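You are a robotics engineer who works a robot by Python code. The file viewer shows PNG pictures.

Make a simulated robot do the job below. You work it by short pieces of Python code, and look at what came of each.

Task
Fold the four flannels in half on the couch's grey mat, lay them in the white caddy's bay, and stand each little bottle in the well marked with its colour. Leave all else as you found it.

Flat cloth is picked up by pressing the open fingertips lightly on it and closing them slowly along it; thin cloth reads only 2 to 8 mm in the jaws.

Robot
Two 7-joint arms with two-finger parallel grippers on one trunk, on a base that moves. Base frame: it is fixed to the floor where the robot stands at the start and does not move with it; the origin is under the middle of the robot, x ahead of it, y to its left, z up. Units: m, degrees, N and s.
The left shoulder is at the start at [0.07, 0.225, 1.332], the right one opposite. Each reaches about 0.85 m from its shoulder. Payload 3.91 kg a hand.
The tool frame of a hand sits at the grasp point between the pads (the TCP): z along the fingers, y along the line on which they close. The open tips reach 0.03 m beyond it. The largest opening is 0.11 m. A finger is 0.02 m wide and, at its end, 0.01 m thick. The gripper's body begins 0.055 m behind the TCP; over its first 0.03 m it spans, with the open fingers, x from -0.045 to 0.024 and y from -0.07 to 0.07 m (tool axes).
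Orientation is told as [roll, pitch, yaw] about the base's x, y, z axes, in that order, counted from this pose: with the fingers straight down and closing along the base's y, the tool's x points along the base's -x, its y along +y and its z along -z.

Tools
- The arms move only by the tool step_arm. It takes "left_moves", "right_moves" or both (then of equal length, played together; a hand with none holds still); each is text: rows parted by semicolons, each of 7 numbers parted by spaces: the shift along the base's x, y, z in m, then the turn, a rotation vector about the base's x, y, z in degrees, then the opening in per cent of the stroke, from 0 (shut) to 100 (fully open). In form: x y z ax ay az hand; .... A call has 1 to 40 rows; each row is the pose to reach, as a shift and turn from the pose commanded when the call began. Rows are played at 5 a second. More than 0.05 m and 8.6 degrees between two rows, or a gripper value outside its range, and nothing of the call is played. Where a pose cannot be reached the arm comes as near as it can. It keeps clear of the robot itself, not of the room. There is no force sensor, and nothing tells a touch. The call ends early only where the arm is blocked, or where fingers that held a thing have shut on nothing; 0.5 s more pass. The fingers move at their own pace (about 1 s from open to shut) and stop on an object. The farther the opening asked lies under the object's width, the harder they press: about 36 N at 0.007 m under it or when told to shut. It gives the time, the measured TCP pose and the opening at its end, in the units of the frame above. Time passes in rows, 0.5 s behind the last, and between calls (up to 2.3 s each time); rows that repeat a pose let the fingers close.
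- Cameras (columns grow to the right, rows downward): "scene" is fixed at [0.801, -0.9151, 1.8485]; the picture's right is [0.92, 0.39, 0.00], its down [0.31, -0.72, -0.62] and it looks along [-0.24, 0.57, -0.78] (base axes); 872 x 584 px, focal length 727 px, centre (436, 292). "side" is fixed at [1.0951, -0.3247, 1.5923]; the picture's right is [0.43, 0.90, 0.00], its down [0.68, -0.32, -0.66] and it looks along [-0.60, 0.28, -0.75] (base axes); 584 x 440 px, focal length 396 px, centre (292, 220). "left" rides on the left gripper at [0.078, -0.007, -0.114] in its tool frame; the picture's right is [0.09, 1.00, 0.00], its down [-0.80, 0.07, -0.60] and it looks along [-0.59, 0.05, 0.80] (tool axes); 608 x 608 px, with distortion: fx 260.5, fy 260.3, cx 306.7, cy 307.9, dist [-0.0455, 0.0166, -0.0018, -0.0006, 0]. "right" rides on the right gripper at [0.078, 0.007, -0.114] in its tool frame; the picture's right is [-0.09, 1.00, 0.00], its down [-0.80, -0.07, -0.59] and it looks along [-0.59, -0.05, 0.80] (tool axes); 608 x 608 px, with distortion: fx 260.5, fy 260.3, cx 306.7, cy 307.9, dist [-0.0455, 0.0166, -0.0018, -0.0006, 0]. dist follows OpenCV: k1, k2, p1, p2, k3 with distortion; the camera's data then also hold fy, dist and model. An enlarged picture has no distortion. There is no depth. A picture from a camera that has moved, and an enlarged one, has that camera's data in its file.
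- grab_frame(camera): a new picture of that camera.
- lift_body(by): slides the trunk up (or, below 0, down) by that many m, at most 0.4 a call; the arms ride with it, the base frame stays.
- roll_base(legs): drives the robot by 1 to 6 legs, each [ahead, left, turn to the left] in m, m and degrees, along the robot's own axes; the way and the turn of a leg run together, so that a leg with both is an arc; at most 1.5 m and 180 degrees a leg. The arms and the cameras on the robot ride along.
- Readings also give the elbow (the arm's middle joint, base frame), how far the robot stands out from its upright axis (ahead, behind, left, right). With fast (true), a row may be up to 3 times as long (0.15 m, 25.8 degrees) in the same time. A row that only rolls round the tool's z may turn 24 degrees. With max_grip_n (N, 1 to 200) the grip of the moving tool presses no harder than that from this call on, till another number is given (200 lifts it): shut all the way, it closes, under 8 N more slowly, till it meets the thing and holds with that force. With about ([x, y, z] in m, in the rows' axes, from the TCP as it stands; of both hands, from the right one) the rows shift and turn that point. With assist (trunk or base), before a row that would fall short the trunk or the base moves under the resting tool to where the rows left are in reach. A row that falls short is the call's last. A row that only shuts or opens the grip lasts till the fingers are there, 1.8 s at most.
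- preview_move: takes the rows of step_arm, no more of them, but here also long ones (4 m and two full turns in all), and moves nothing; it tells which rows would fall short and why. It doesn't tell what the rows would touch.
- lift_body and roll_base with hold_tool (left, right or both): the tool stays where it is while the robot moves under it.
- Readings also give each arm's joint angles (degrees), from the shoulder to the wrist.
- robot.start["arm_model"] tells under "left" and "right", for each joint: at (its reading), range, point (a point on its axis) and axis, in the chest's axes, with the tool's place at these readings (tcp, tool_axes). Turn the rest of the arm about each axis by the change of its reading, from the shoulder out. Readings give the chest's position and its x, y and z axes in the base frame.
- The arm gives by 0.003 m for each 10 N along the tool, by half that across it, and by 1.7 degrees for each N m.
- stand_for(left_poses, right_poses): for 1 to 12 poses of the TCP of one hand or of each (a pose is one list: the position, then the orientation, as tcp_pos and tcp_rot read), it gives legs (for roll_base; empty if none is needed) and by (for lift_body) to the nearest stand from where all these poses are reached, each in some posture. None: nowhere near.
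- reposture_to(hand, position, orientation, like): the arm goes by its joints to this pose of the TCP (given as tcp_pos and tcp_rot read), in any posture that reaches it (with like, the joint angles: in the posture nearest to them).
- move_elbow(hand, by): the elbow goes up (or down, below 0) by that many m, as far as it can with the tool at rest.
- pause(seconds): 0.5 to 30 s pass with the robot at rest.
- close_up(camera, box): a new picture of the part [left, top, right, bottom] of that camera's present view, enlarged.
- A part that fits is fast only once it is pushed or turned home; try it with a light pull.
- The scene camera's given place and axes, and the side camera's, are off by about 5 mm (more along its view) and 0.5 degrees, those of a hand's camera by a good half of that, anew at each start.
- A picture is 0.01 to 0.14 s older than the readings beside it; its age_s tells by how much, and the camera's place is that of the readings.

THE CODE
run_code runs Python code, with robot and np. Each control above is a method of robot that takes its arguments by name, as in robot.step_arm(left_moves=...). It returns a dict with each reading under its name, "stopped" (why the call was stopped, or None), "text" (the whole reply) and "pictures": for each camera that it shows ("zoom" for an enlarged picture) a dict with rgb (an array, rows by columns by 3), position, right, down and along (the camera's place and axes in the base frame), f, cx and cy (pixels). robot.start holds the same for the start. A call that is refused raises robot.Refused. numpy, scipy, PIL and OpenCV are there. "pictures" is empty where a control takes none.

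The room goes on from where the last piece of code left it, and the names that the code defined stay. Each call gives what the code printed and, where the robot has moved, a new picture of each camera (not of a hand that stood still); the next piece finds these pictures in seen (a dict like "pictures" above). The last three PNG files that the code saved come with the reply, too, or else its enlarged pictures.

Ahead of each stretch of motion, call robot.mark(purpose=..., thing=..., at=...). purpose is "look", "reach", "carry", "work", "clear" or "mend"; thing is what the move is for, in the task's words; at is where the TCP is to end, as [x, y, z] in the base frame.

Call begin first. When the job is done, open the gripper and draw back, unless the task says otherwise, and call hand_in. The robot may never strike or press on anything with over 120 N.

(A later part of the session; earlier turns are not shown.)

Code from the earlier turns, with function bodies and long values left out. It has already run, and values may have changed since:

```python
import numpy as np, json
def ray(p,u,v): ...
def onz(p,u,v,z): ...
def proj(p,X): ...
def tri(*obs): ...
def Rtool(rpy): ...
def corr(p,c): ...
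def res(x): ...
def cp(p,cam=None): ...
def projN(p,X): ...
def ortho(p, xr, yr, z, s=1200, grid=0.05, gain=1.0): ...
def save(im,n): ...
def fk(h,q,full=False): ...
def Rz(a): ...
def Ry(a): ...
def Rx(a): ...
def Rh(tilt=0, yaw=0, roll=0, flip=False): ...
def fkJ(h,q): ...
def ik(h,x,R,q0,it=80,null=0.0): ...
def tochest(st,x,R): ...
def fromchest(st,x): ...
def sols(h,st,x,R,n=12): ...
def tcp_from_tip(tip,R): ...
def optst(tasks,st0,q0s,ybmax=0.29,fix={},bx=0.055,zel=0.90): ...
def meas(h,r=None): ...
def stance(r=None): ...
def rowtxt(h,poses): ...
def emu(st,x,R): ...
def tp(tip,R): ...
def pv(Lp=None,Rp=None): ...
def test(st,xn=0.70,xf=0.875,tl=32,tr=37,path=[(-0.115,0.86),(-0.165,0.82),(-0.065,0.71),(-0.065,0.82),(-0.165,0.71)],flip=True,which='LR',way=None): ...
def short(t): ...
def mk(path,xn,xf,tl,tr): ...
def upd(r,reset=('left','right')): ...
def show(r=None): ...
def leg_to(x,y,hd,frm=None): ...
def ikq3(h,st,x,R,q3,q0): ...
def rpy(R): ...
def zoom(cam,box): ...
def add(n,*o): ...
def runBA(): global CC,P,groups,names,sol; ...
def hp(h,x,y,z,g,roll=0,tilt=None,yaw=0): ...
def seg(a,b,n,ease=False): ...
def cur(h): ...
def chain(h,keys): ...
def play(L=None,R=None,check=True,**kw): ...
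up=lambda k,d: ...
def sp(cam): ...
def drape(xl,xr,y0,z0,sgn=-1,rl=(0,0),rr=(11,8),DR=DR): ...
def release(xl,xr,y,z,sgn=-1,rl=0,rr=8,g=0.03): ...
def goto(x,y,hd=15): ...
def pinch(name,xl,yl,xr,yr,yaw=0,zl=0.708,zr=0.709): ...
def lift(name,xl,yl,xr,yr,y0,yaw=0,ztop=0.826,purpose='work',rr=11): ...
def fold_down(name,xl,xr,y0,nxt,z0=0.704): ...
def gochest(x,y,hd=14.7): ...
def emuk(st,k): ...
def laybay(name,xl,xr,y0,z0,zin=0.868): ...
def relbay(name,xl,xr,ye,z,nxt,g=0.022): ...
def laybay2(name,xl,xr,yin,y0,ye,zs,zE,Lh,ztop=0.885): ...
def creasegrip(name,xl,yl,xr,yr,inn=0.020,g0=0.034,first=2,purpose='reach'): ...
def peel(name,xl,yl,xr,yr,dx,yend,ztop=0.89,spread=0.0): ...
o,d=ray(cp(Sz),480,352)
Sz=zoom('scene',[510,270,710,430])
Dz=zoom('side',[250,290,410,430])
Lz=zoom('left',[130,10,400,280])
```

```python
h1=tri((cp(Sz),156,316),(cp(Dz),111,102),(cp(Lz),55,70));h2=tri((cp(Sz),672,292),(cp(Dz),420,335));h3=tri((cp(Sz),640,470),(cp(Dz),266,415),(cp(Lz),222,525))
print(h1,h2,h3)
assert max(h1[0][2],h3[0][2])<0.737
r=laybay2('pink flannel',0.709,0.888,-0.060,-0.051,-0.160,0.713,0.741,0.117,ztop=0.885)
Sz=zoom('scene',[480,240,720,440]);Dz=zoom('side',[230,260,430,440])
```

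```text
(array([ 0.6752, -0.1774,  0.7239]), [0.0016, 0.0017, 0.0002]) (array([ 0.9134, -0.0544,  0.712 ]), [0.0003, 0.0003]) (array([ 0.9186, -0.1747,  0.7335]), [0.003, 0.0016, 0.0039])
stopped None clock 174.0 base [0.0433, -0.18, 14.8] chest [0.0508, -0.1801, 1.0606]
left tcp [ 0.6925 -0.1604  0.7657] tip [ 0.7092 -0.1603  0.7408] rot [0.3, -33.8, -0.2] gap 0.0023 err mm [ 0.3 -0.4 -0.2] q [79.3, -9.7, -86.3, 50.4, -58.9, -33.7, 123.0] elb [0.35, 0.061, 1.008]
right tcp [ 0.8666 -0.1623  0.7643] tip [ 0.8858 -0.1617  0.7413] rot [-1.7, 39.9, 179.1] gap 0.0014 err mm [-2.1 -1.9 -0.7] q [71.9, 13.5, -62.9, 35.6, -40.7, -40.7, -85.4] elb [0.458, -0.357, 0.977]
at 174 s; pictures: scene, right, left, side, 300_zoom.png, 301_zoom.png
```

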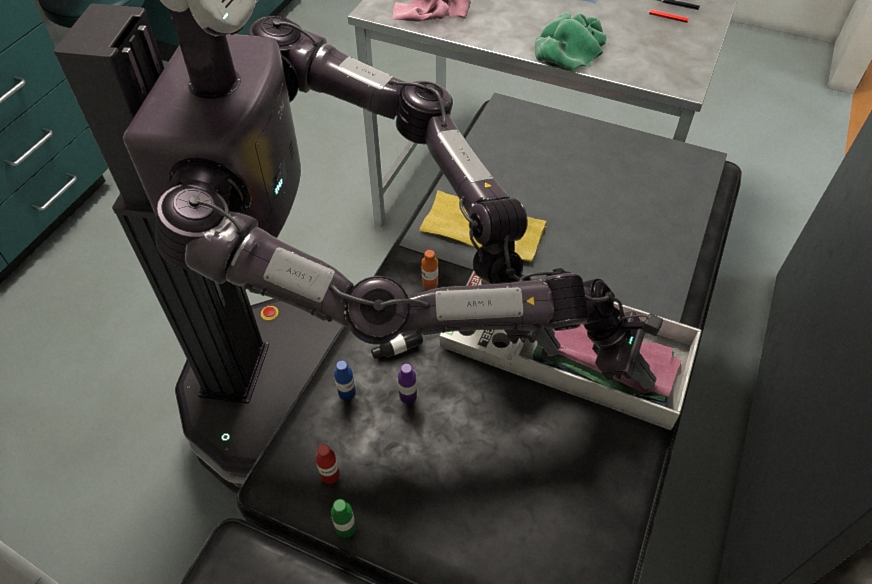

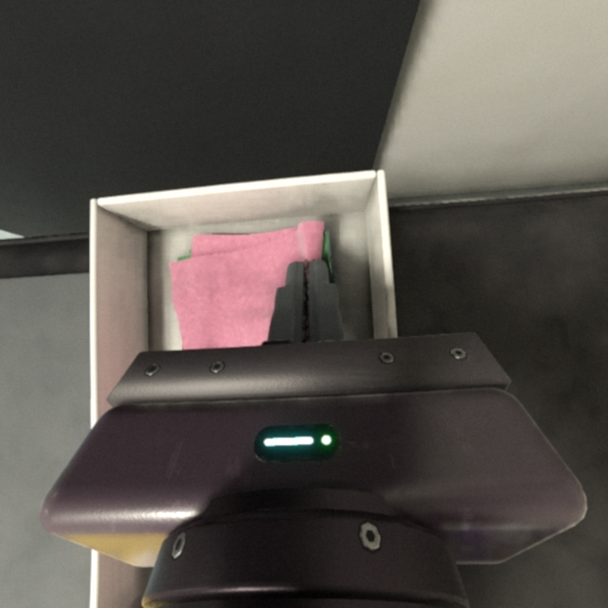

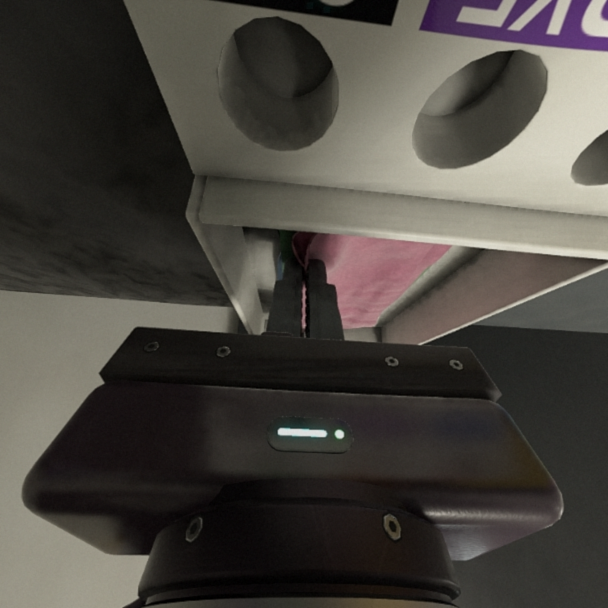

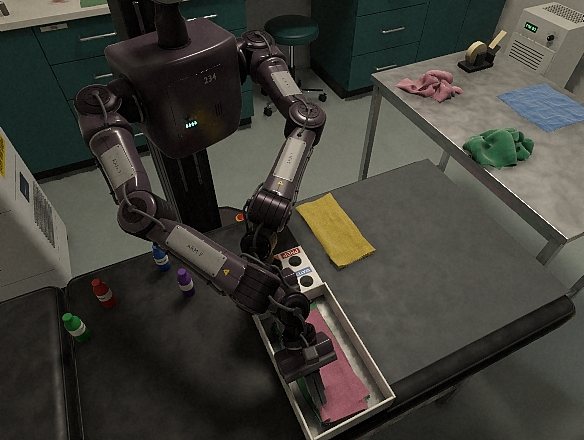

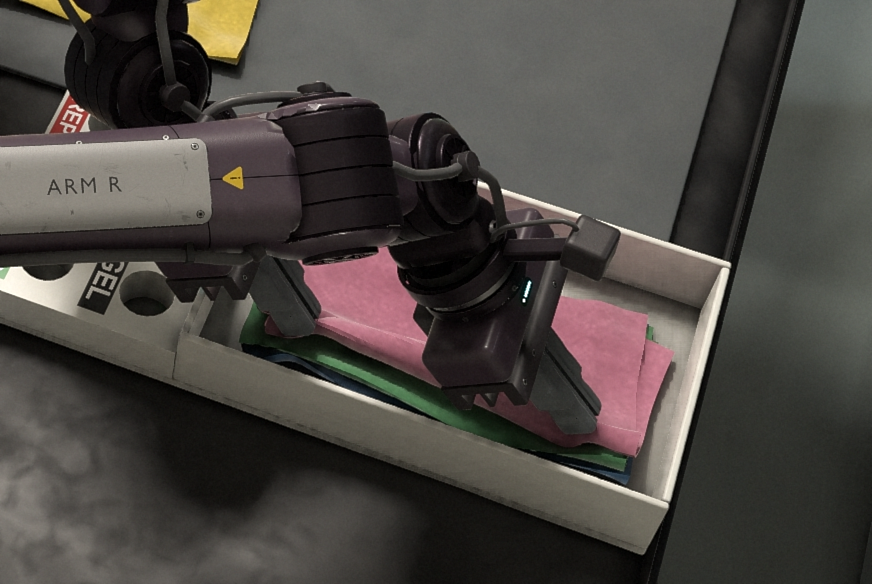

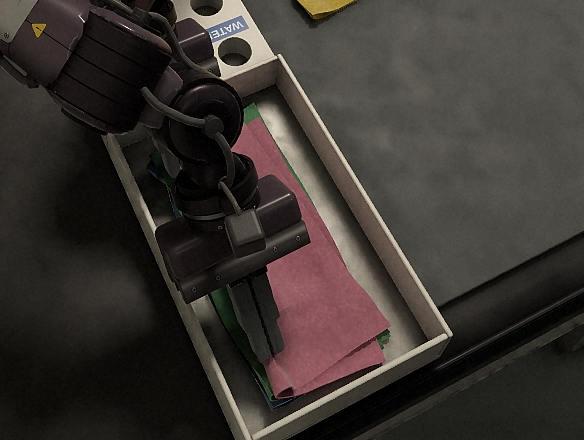

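```python
r=relbay('pink flannel',0.709,0.888,-0.160,0.741,(hp('left',0.690,-0.150,0.812,0.034),hp('right',0.870,-0.150,0.812,0.034)))
Sz=zoom('scene',[510,270,710,430]);Dz=zoom('side',[250,290,410,430]);Rz_=zoom('right',[150,150,410,410])
```

```text
stopped None clock 176.1 base [0.0433, -0.18, 14.8] chest [0.0509, -0.1799, 1.0611]
left tcp [ 0.6733 -0.1502  0.8369] tip [ 0.69   -0.1503  0.812 ] rot [-0.1, -33.9, -0.1] gap 0.034 err mm [ 0.1 -0.2  0. ] q [84.6, -5.1, -80.2, 60.8, -70.8, -34.7, 130.8] elb [0.352, 0.087, 1.037]
right tcp [ 0.849  -0.1523  0.8345] tip [ 0.8683 -0.1522  0.8115] rot [-0.1, 40.0, -180.0] gap 0.0337 err mm [-1.7 -2.3 -0.5] q [75.4, 15.8, -58.5, 45.0, -53.0, -48.8, -78.1] elb [0.464, -0.369, 0.998]
at 176 s; pictures: scene, right, left, side, 305_zoom.png, 306_zoom.png, 307_zoom.png
```

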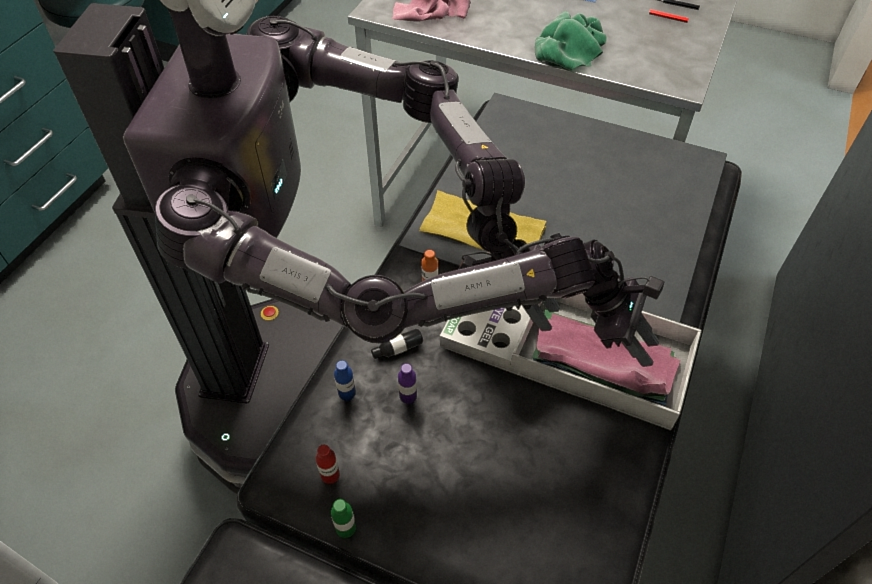

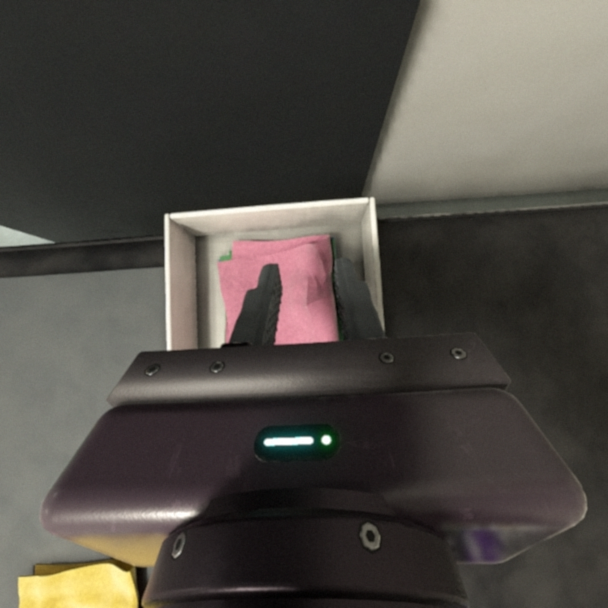

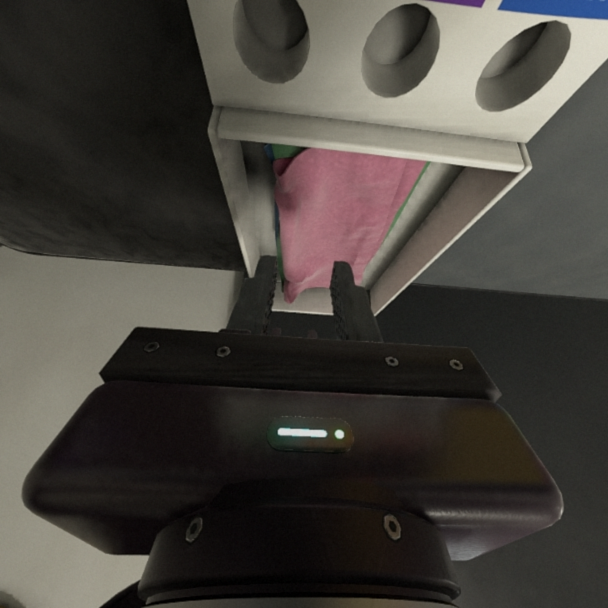

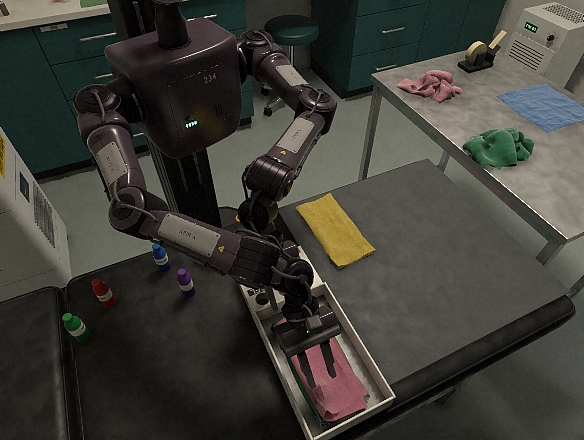

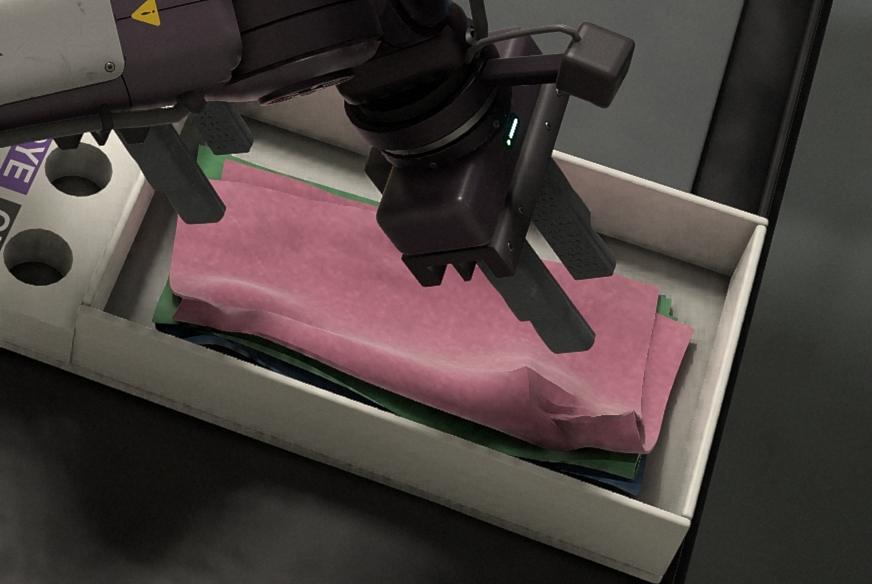

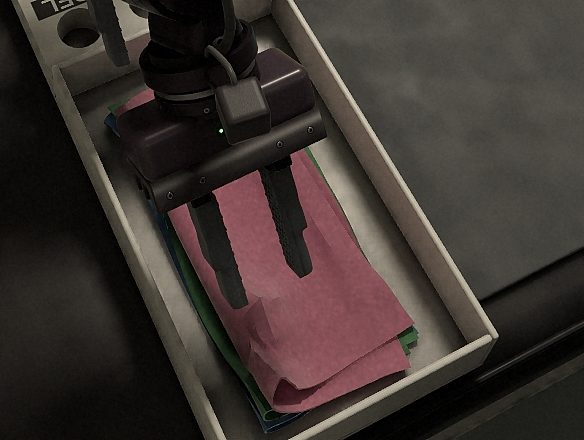

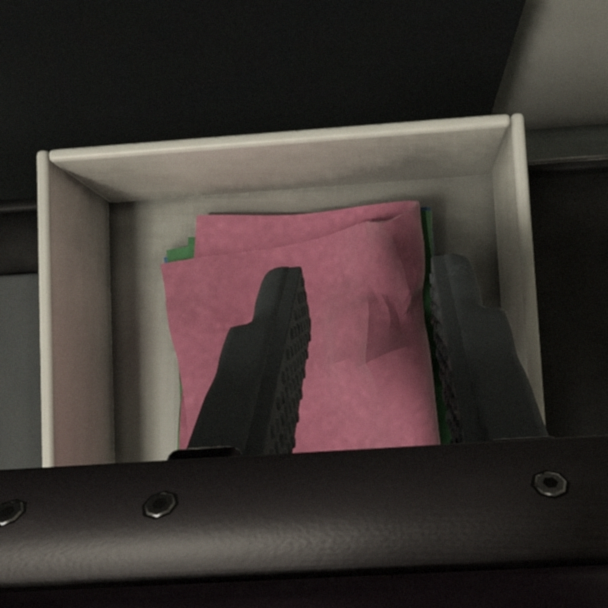

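```python
print('far upper',tri((cp(Rz_),162,264),(cp(Sz),659,286),(cp(Dz),414,322)),'far lower',tri((cp(Rz_),196,215),(cp(Sz),694,330),(cp(Dz),410,366)))
print('pucker',tri((cp(Sz),527,367),(cp(Rz_),368,360)),'loop',tri((cp(Sz),634,412),(cp(Dz),283,377)))
a=zoom('scene',[615,355,695,410]);b=zoom('side',[300,370,370,430]);c=zoom('left',[250,120,450,320])
save(np.clip(a['rgb']*1.5,0,255).astype('u1'),'a.png');save(np.clip(b['rgb']*2,0,255).astype('u1'),'b.png');save(np.clip(c['rgb']*1.5,0,255).astype('u1'),'c.png')
```

```text
far upper (array([ 0.9057, -0.0546,  0.7146]), [0.0002, 0.0005, 0.0004]) far lower (array([ 0.9279, -0.0708,  0.7109]), [0.0011, 0.001, 0.0008])
pucker (array([ 0.8545, -0.1463,  0.739 ]), [0.0002, 0.0002]) loop (array([ 0.9063, -0.1585,  0.7502]), [0.0007, 0.0007])
at 176 s; pictures: a.png, b.png, c.png
```

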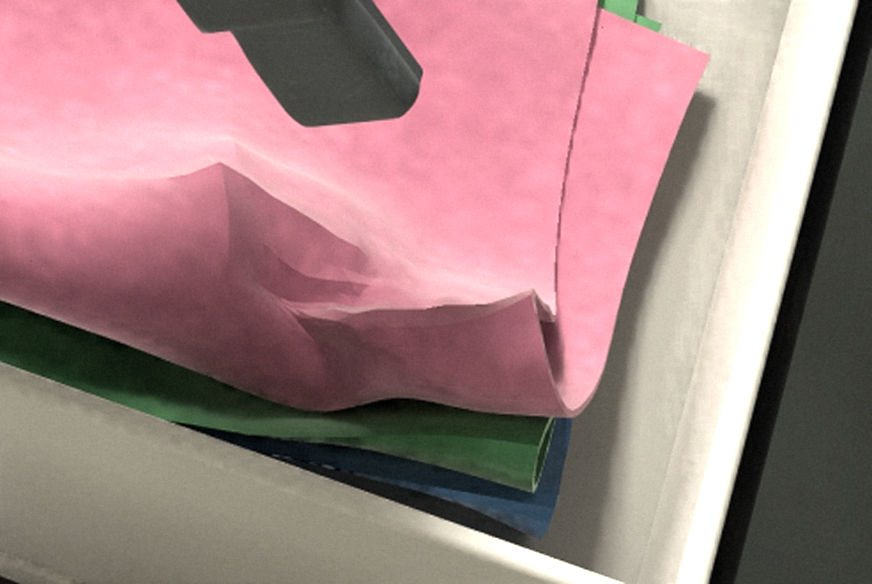

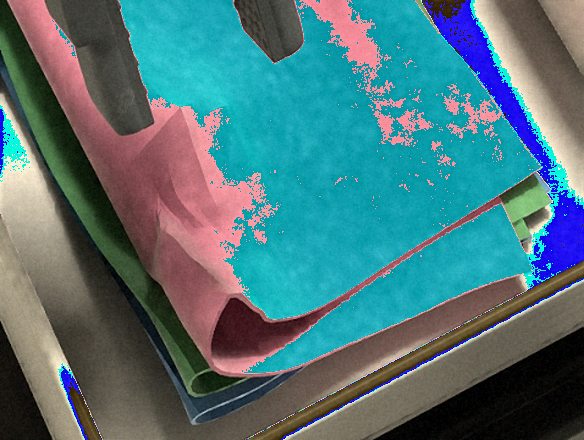

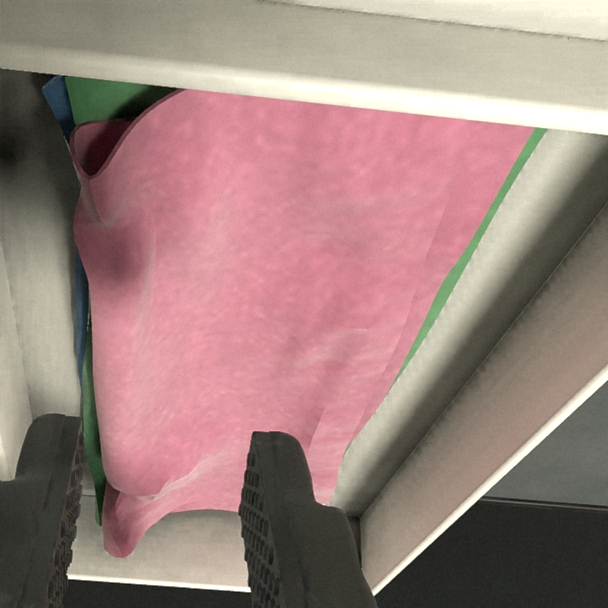

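```python
print([onz(cp(Sz),*uv,0.715) for uv in [(223,160),(215,181),(176,225)]])
kl=hp('left',0.706,-0.100,0.7180,0);kr=hp('right',0.868,-0.088,0.7205,0,roll=12)
robot.mark(purpose='mend',thing='pink flannel',at=kl[0].tolist())
L=chain('left',[(hp('left',0.704,-0.106,0.765,0),3),(up(kl,0.012),2),(kl,3,True)]);R=chain('right',[(hp('right',0.868,-0.095,0.766,0,roll=11),3),(up(kr,0.012),2),(kr,3,True)])
r=play(L,R)
Sz=zoom('scene',[510,270,710,430])
```

```text
[array([ 0.6768, -0.0657,  0.715 ]), array([ 0.6771, -0.0805,  0.715 ]), array([ 0.667 , -0.1155,  0.715 ])]
stopped None clock 178.0 base [0.0433, -0.18, 14.8] chest [0.0505, -0.1793, 1.0611]
left tcp [ 0.6895 -0.0995  0.7429] tip [ 0.7062 -0.0995  0.718 ] rot [0.0, -33.8, -0.1] gap 0.0 err mm [0.3 0.5 0. ] q [76.3, 1.0, -86.2, 59.0, -55.8, -34.0, 119.4] elb [0.34, 0.116, 0.992]
right tcp [ 0.8467 -0.0946  0.7424] tip [ 0.866  -0.0899  0.7199] rot [-15.3, 39.0, 170.3] gap 0.0 err mm [-2.  -1.8 -0.6] q [68.4, 9.2, -61.9, 35.6, -34.6, -36.4, -80.9] elb [0.45, -0.337, 0.96]
at 178 s; pictures: scene, right, left, side, 314_zoom.png
```

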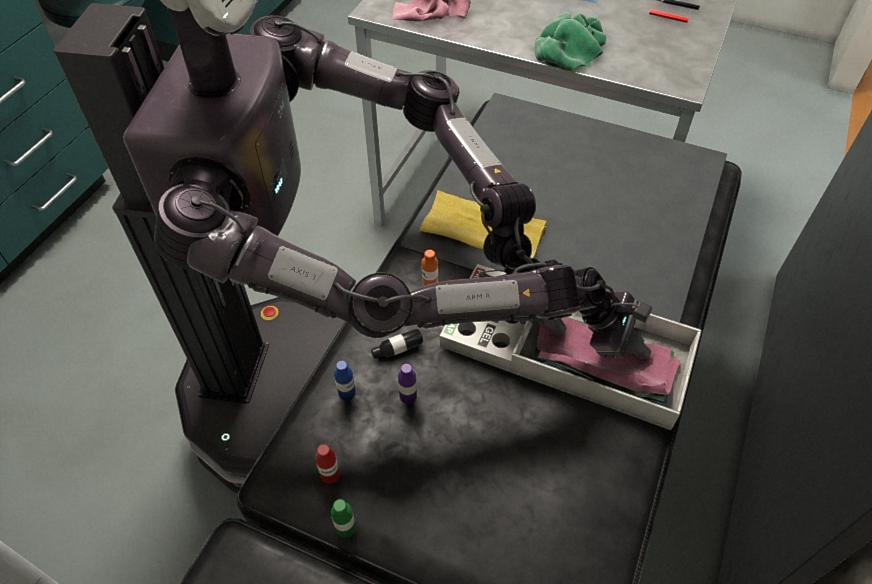

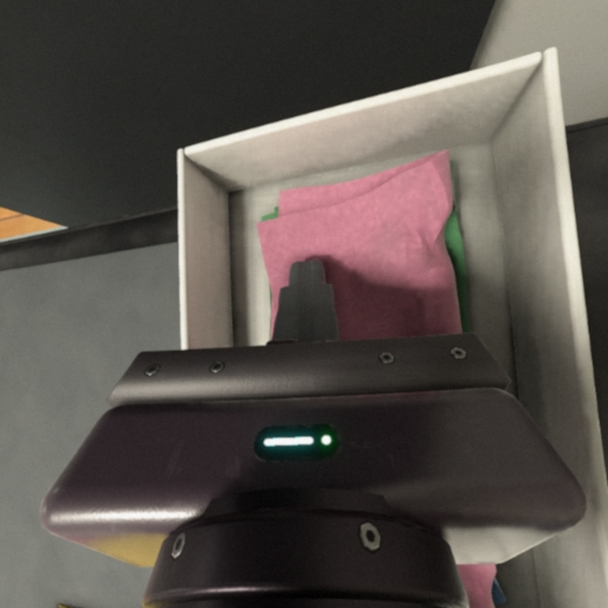

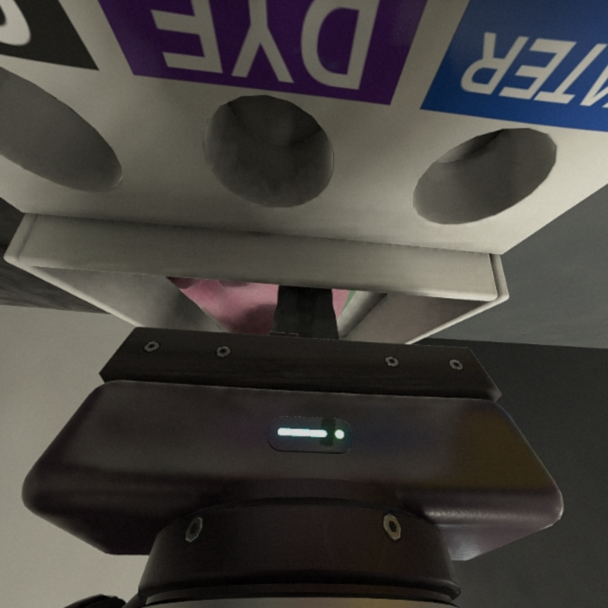

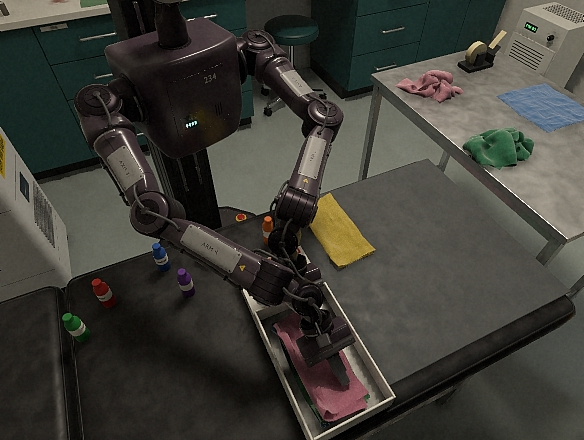

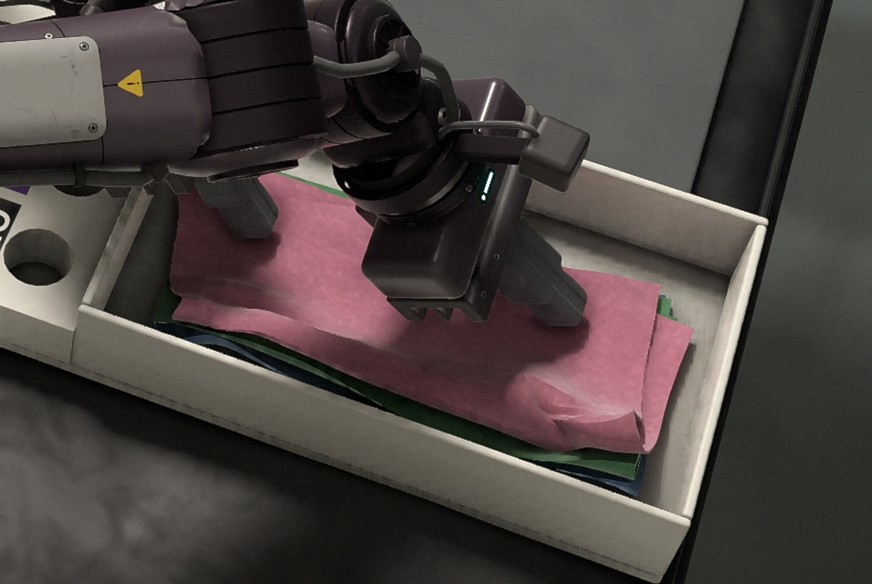

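```python
kl=hp('left',0.706,-0.100,0.7140,0);kr=hp('right',0.869,-0.088,0.7165,0,roll=12)
r=play(chain('left',[(kl,2)]),chain('right',[(kr,2)]))
el=meas('left')[0][2]-kl[0][2];er=meas('right')[0][2]-kr[0][2]+0.0006
zl=0.7140+el-0.0011;zr=0.7165+er-0.0011;print(el,er,zl,zr)
L=chain('left',[(hp('left',0.706,-0.100,zl,0),1),(hp('left',0.714,-0.088,zl,0),5),(hp('left',0.714,-0.088,zl+0.015,0),1),(hp('left',0.708,-0.10,0.77,0.015),2),(hp('left',0.675,-0.145,0.81,0.034),2)])
R=chain('right',[(hp('right',0.869,-0.088,zr,0,roll=12),1),(hp('right',0.884,-0.100,zr,0,roll=12),5),(hp('right',0.884,-0.100,zr+0.015,0,roll=12),1),(hp('right',0.88,-0.11,0.771,0.015,roll=9),2),(hp('right',0.856,-0.145,0.81,0.034),2)])
robot.mark(purpose='mend',thing='pink flannel',at=L[5][0].tolist())
r=play(L,R)
Sz=zoom('scene',[510,270,710,430]);Dz=zoom('side',[250,290,410,430]);Rz_=zoom('right',[150,150,410,410])
```

```text
stopped None clock 178.9 base [0.0433, -0.18, 14.8] chest [0.0491, -0.1796, 1.0612]
left tcp [ 0.6893 -0.0996  0.7417] tip [ 0.7061 -0.0996  0.7169] rot [0.0, -34.1, -0.1] gap 0.0 err mm [0.1 0.4 2.8] q [76.1, 1.0, -86.4, 58.9, -55.1, -34.1, 119.2] elb [0.34, 0.116, 0.99]
right tcp [ 0.8473 -0.0938  0.7408] tip [ 0.8666 -0.089   0.7184] rot [-15.4, 39.1, 170.3] gap 0.0 err mm [-2.4 -1.   1.8] q [68.5, 8.5, -62.1, 34.2, -33.9, -35.7, -81.5] elb [0.45, -0.333, 0.96]
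0.0028288728233487603 0.002420863977231246 0.7157288728233487 0.7178208639772313
stopped None clock 182.2 base [0.0433, -0.18, 14.8] chest [0.0506, -0.1799, 1.0608]
left tcp [ 0.6578 -0.1453  0.8349] tip [ 0.6745 -0.1453  0.81  ] rot [0.0, -33.9, -0.1] gap 0.0344 err mm [-0.4 -0.3  0. ] q [83.7, -2.6, -79.7, 66.2, -72.9, -36.2, 133.9] elb [0.35, 0.1, 1.032]
right tcp [ 0.8346 -0.1476  0.8325] tip [ 0.854  -0.1475  0.8096] rot [-0.1, 40.2, -179.8] gap 0.034 err mm [-2.1 -2.6 -0.5] q [74.4, 17.3, -59.3, 49.9, -55.4, -50.1, -73.9] elb [0.463, -0.377, 0.993]
at 182 s; pictures: scene, right, left, side, 320_zoom.png, 321_zoom.png, 322_zoom.png
```

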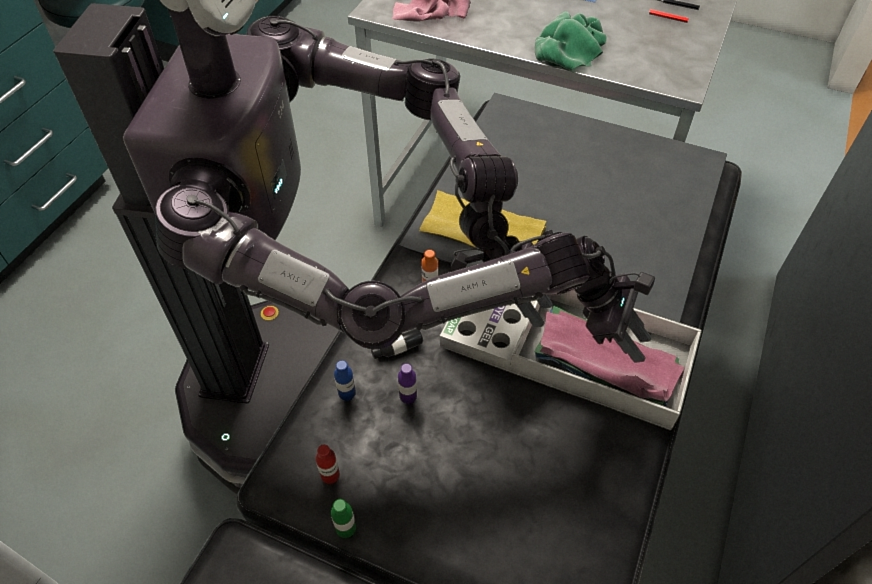

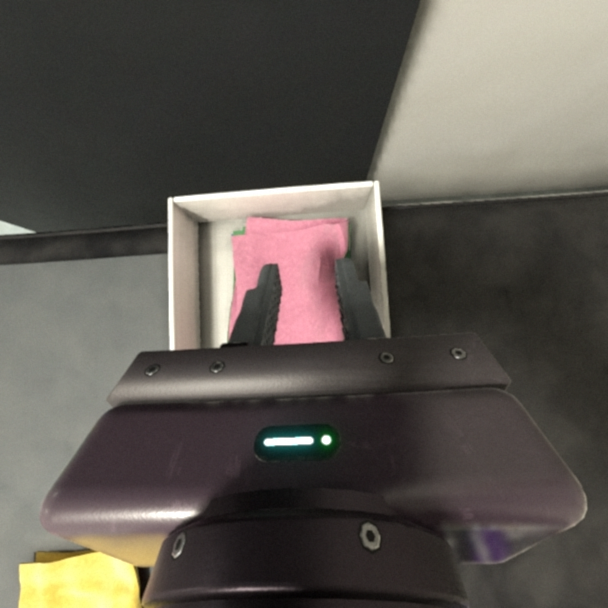

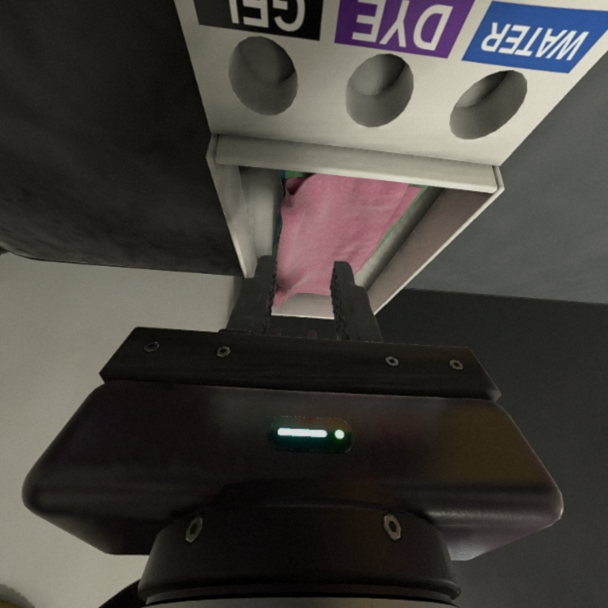

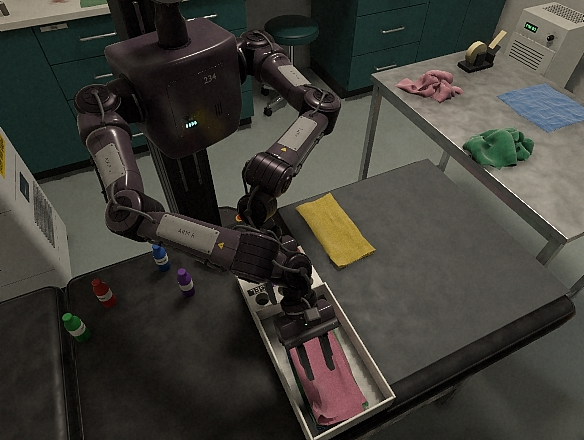

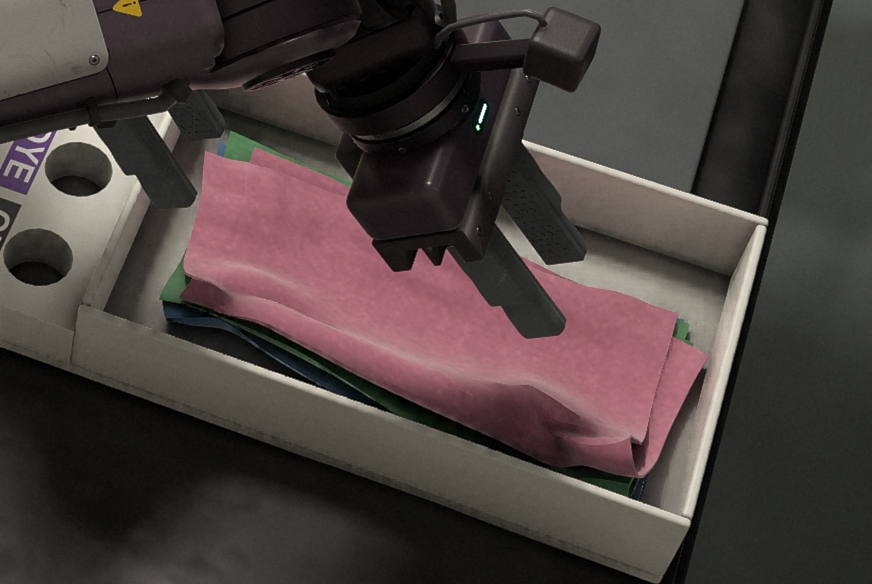

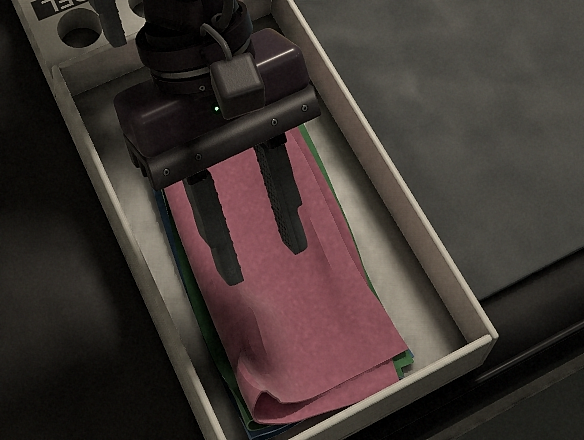

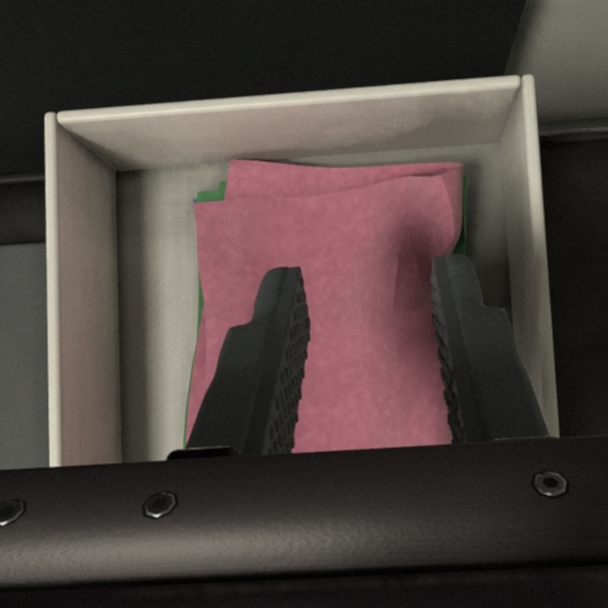

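```python
Sz2=zoom('scene',[530,290,620,350])
a=ortho(cp(Sz2),(0.64,0.80),(-0.16,-0.01),0.7135,s=5000,grid=0.01,gain=1.4)
save(a,'a.png')
save(ortho(cp(Dz),(0.63,0.96),(-0.22,-0.01),0.7135,s=3000,grid=0.02,gain=1.8),'b.png')
print('far upper',tri((cp(Rz_),194,203),(cp(Sz),676,311),(cp(Dz),405,350)),'far lower',tri((cp(Rz_),230,159),(cp(Sz),707,354)))
```

```text
far upper (array([ 0.9174, -0.0681,  0.7156]), [0.0014, 0.0006, 0.0019]) far lower (array([ 0.9378, -0.0829,  0.7107]), [0.0008, 0.0008])
at 182 s; pictures: a.png, b.png
```

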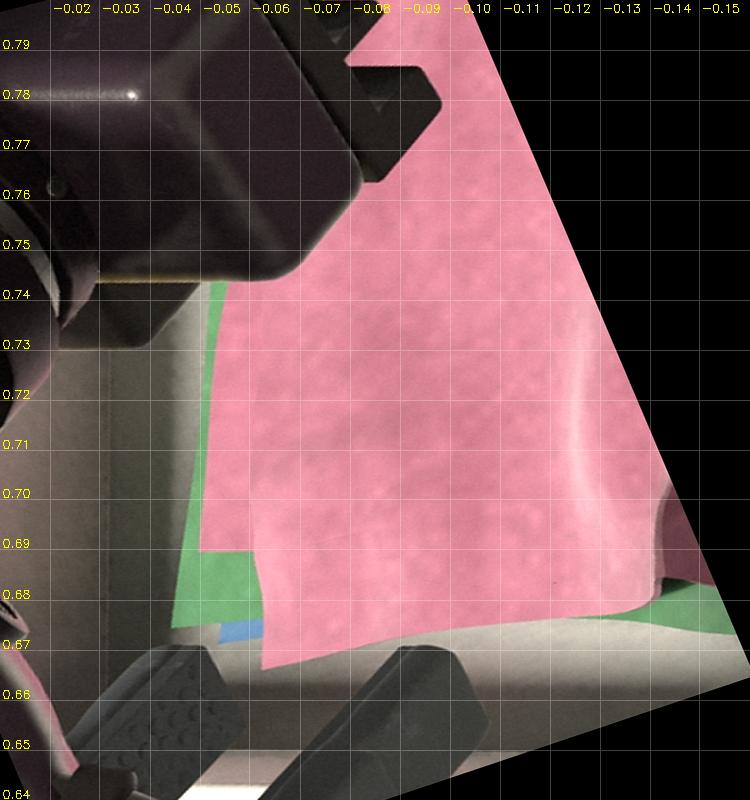

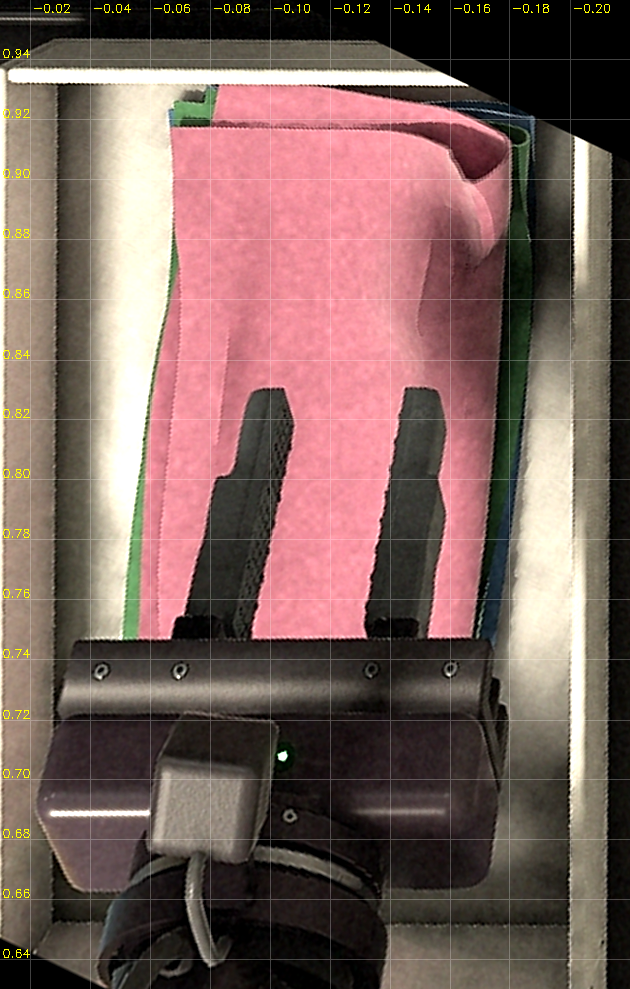

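```python
kl=hp('left',0.717,-0.0505,0.7137,0);kr=hp('right',0.871,-0.093,0.7180,0,roll=12)
robot.mark(purpose='mend',thing='pink flannel',at=kl[0].tolist())
L=chain('left',[(hp('left',0.712,-0.058,0.775,0),3),(up(kl,0.014),2),(kl,4,True)]);R=chain('right',[(hp('right',0.871,-0.095,0.775,0,roll=11),3),(up(kr,0.014),2),(kr,4,True)])
r=play(L,R)
Sz=zoom('scene',[510,270,710,430])
L=chain('left',[(hp('left',0.703,-0.0505,0.7137,0),7),(hp('left',0.703,-0.0505,0.728,0),1),(hp('left',0.70,-0.062,0.772,0.008),2),(hp('left',0.675,-0.145,0.81,0.034),3)])
R=chain('right',[(hp('right',0.879,-0.101,0.7180,0,roll=12),7),(hp('right',0.879,-0.101,0.733,0,roll=12),1),(hp('right',0.876,-0.108,0.773,0.008,roll=9),2),(hp('right',0.856,-0.145,0.81,0.034),3)])
r=play(L,R)
Sz=zoom('scene',[510,270,710,430]);Rz_=zoom('right',[150,150,410,410])
```

```text
stopped None clock 184.4 base [0.0433, -0.18, 14.8] chest [0.0498, -0.1793, 1.0601]
left tcp [ 0.6998 -0.0509  0.7406] tip [ 0.7167 -0.051   0.7158] rot [-0.2, -34.2, 0.1] gap 0.0 err mm [-0.4 -0.4  2. ] q [76.7, 6.9, -86.7, 60.5, -53.3, -30.8, 115.8] elb [0.333, 0.146, 0.992]
right tcp [ 0.8498 -0.0989  0.7412] tip [ 0.8692 -0.0942  0.7188] rot [-15.3, 39.2, 170.3] gap 0.0 err mm [-1.9 -1.1  0.7] q [68.9, 9.3, -63.0, 34.6, -34.6, -35.1, -80.4] elb [0.451, -0.337, 0.961]
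stopped None clock 187.5 base [0.0433, -0.18, 14.8] chest [0.0508, -0.1794, 1.0603]
left tcp [ 0.6575 -0.1455  0.8354] tip [ 0.6743 -0.1456  0.8105] rot [-0.2, -34.0, 0.0] gap 0.034 err mm [-0.7 -0.5  0.5] q [83.2, -2.5, -78.9, 66.4, -73.1, -37.0, 133.6] elb [0.35, 0.1, 1.029]
right tcp [ 0.8346 -0.1467  0.8327] tip [ 0.8539 -0.1465  0.8098] rot [-0.4, 40.1, -179.9] gap 0.0344 err mm [-2.1 -1.7 -0.3] q [74.8, 17.4, -59.9, 49.9, -55.7, -49.4, -73.2] elb [0.464, -0.377, 0.994]
at 188 s; pictures: scene, side, 327_zoom.png, 330_zoom.png, 331_zoom.png
```

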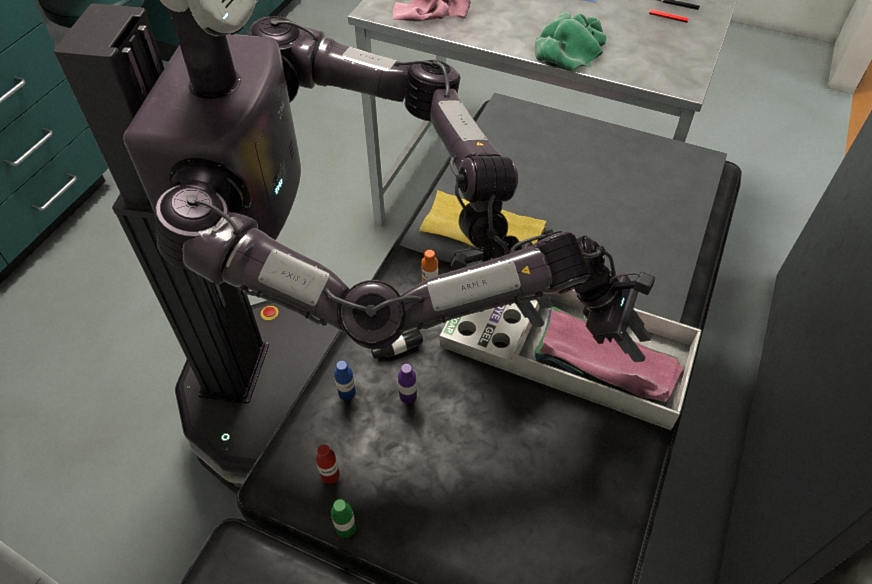

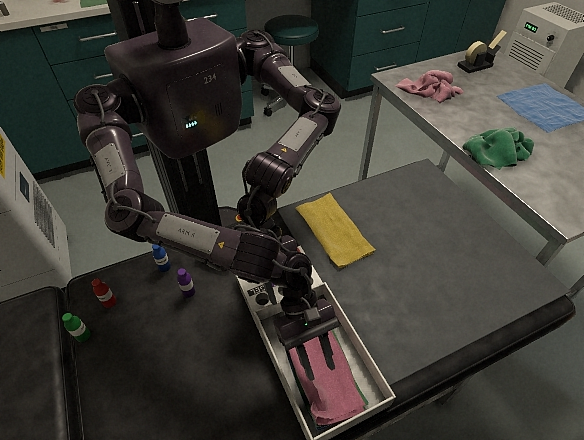

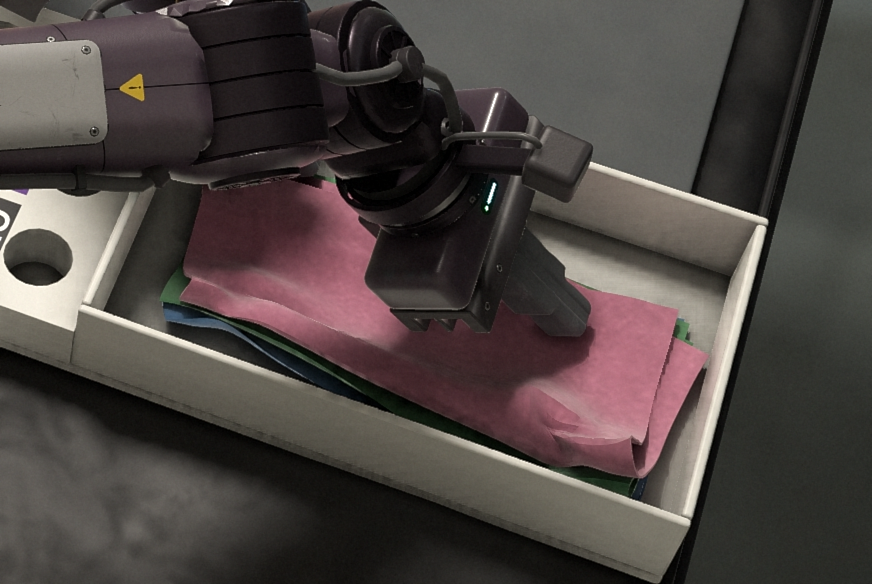

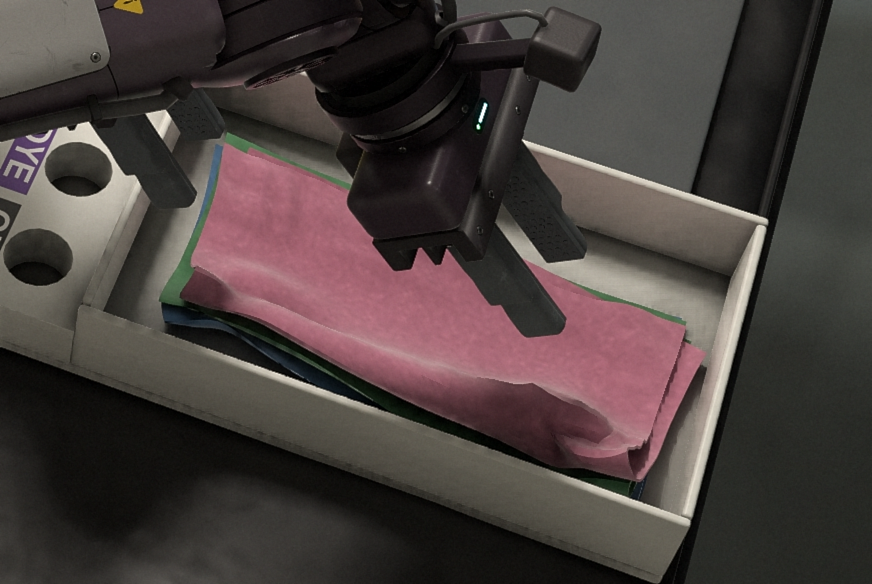

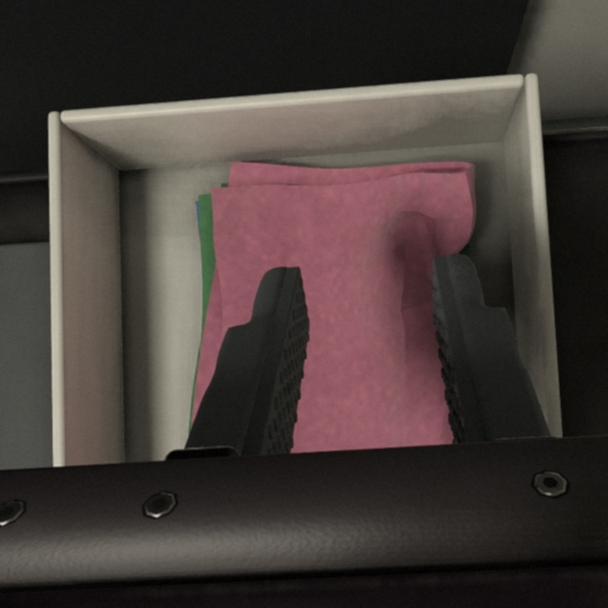

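```python
for yb in(-0.17,-0.18,-0.19):
    st=(0.051,yb,14.8,1.06)
    path=[(-0.10,0.86,-5,8),(-0.165,0.895,-15,0),(-0.175,0.855,-15,0),(-0.14,0.81,-11,4),(-0.10,0.77,-5,9),(-0.068,0.733,0,13),(-0.057,0.74,0,14),(-0.07,0.79,0,12)]
    print(yb,short(pv([emuk(st,hp('left',0.706,y,z,0,rl)) for y,z,rl,rr in path],[emuk(st,hp('right',0.886,y,z,0,rr)) for y,z,rl,rr in path])))
robot.mark(purpose='reach',thing='yellow flannel',at=hp('left',0.385,0.05,0.81,0)[0].tolist())
r=gochest(-0.237,0.014,14.8)
Lz=zoom('left',[200,60,500,360]);Rz_=zoom('right',[130,130,430,430])
a=ortho(cp(Rz_),(0.49,0.64),(0.0,0.22),0.712,s=3000,grid=0.02,gain=1.2)
b=ortho(cp(Lz),(0.31,0.51),(0.0,0.22),0.712,s=3000,grid=0.02,gain=1.6)
save(np.vstack([a,b]),'b.png')
Dz=zoom('side',[250,290,410,440]);save(np.clip(Dz['rgb']*1.5,0,255).astype('u1'),'a.png')
Sz=zoom('scene',[510,270,710,430]);save(Sz['rgb'],'c.png')
```

```text
-0.17 OK
-0.18 OK
-0.19 OK
stopped None clock 190.3 base [-0.2434, 0.0105, 15.2] chest [-0.2349, 0.0109, 1.0603]
left tcp [0.3723 0.0476 0.8348] tip [0.3891 0.0476 0.8099] rot [-0.2, -34.0, 0.2] gap 0.034 err mm [0. 0. 0.] q [83.2, -2.5, -79.0, 66.3, -72.9, -37.0, 133.4] elb [0.063, 0.292, 1.029]
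right tcp [0.5491 0.0468 0.8323] tip [0.5684 0.047  0.8094] rot [0.0, 40.1, -179.5] gap 0.0344 err mm [0. 0. 0.] q [74.9, 17.2, -60.0, 49.5, -55.7, -49.5, -73.4] elb [0.179, -0.184, 0.994]
at 190 s; pictures: scene, right, left, side, b.png, a.png, c.png
```

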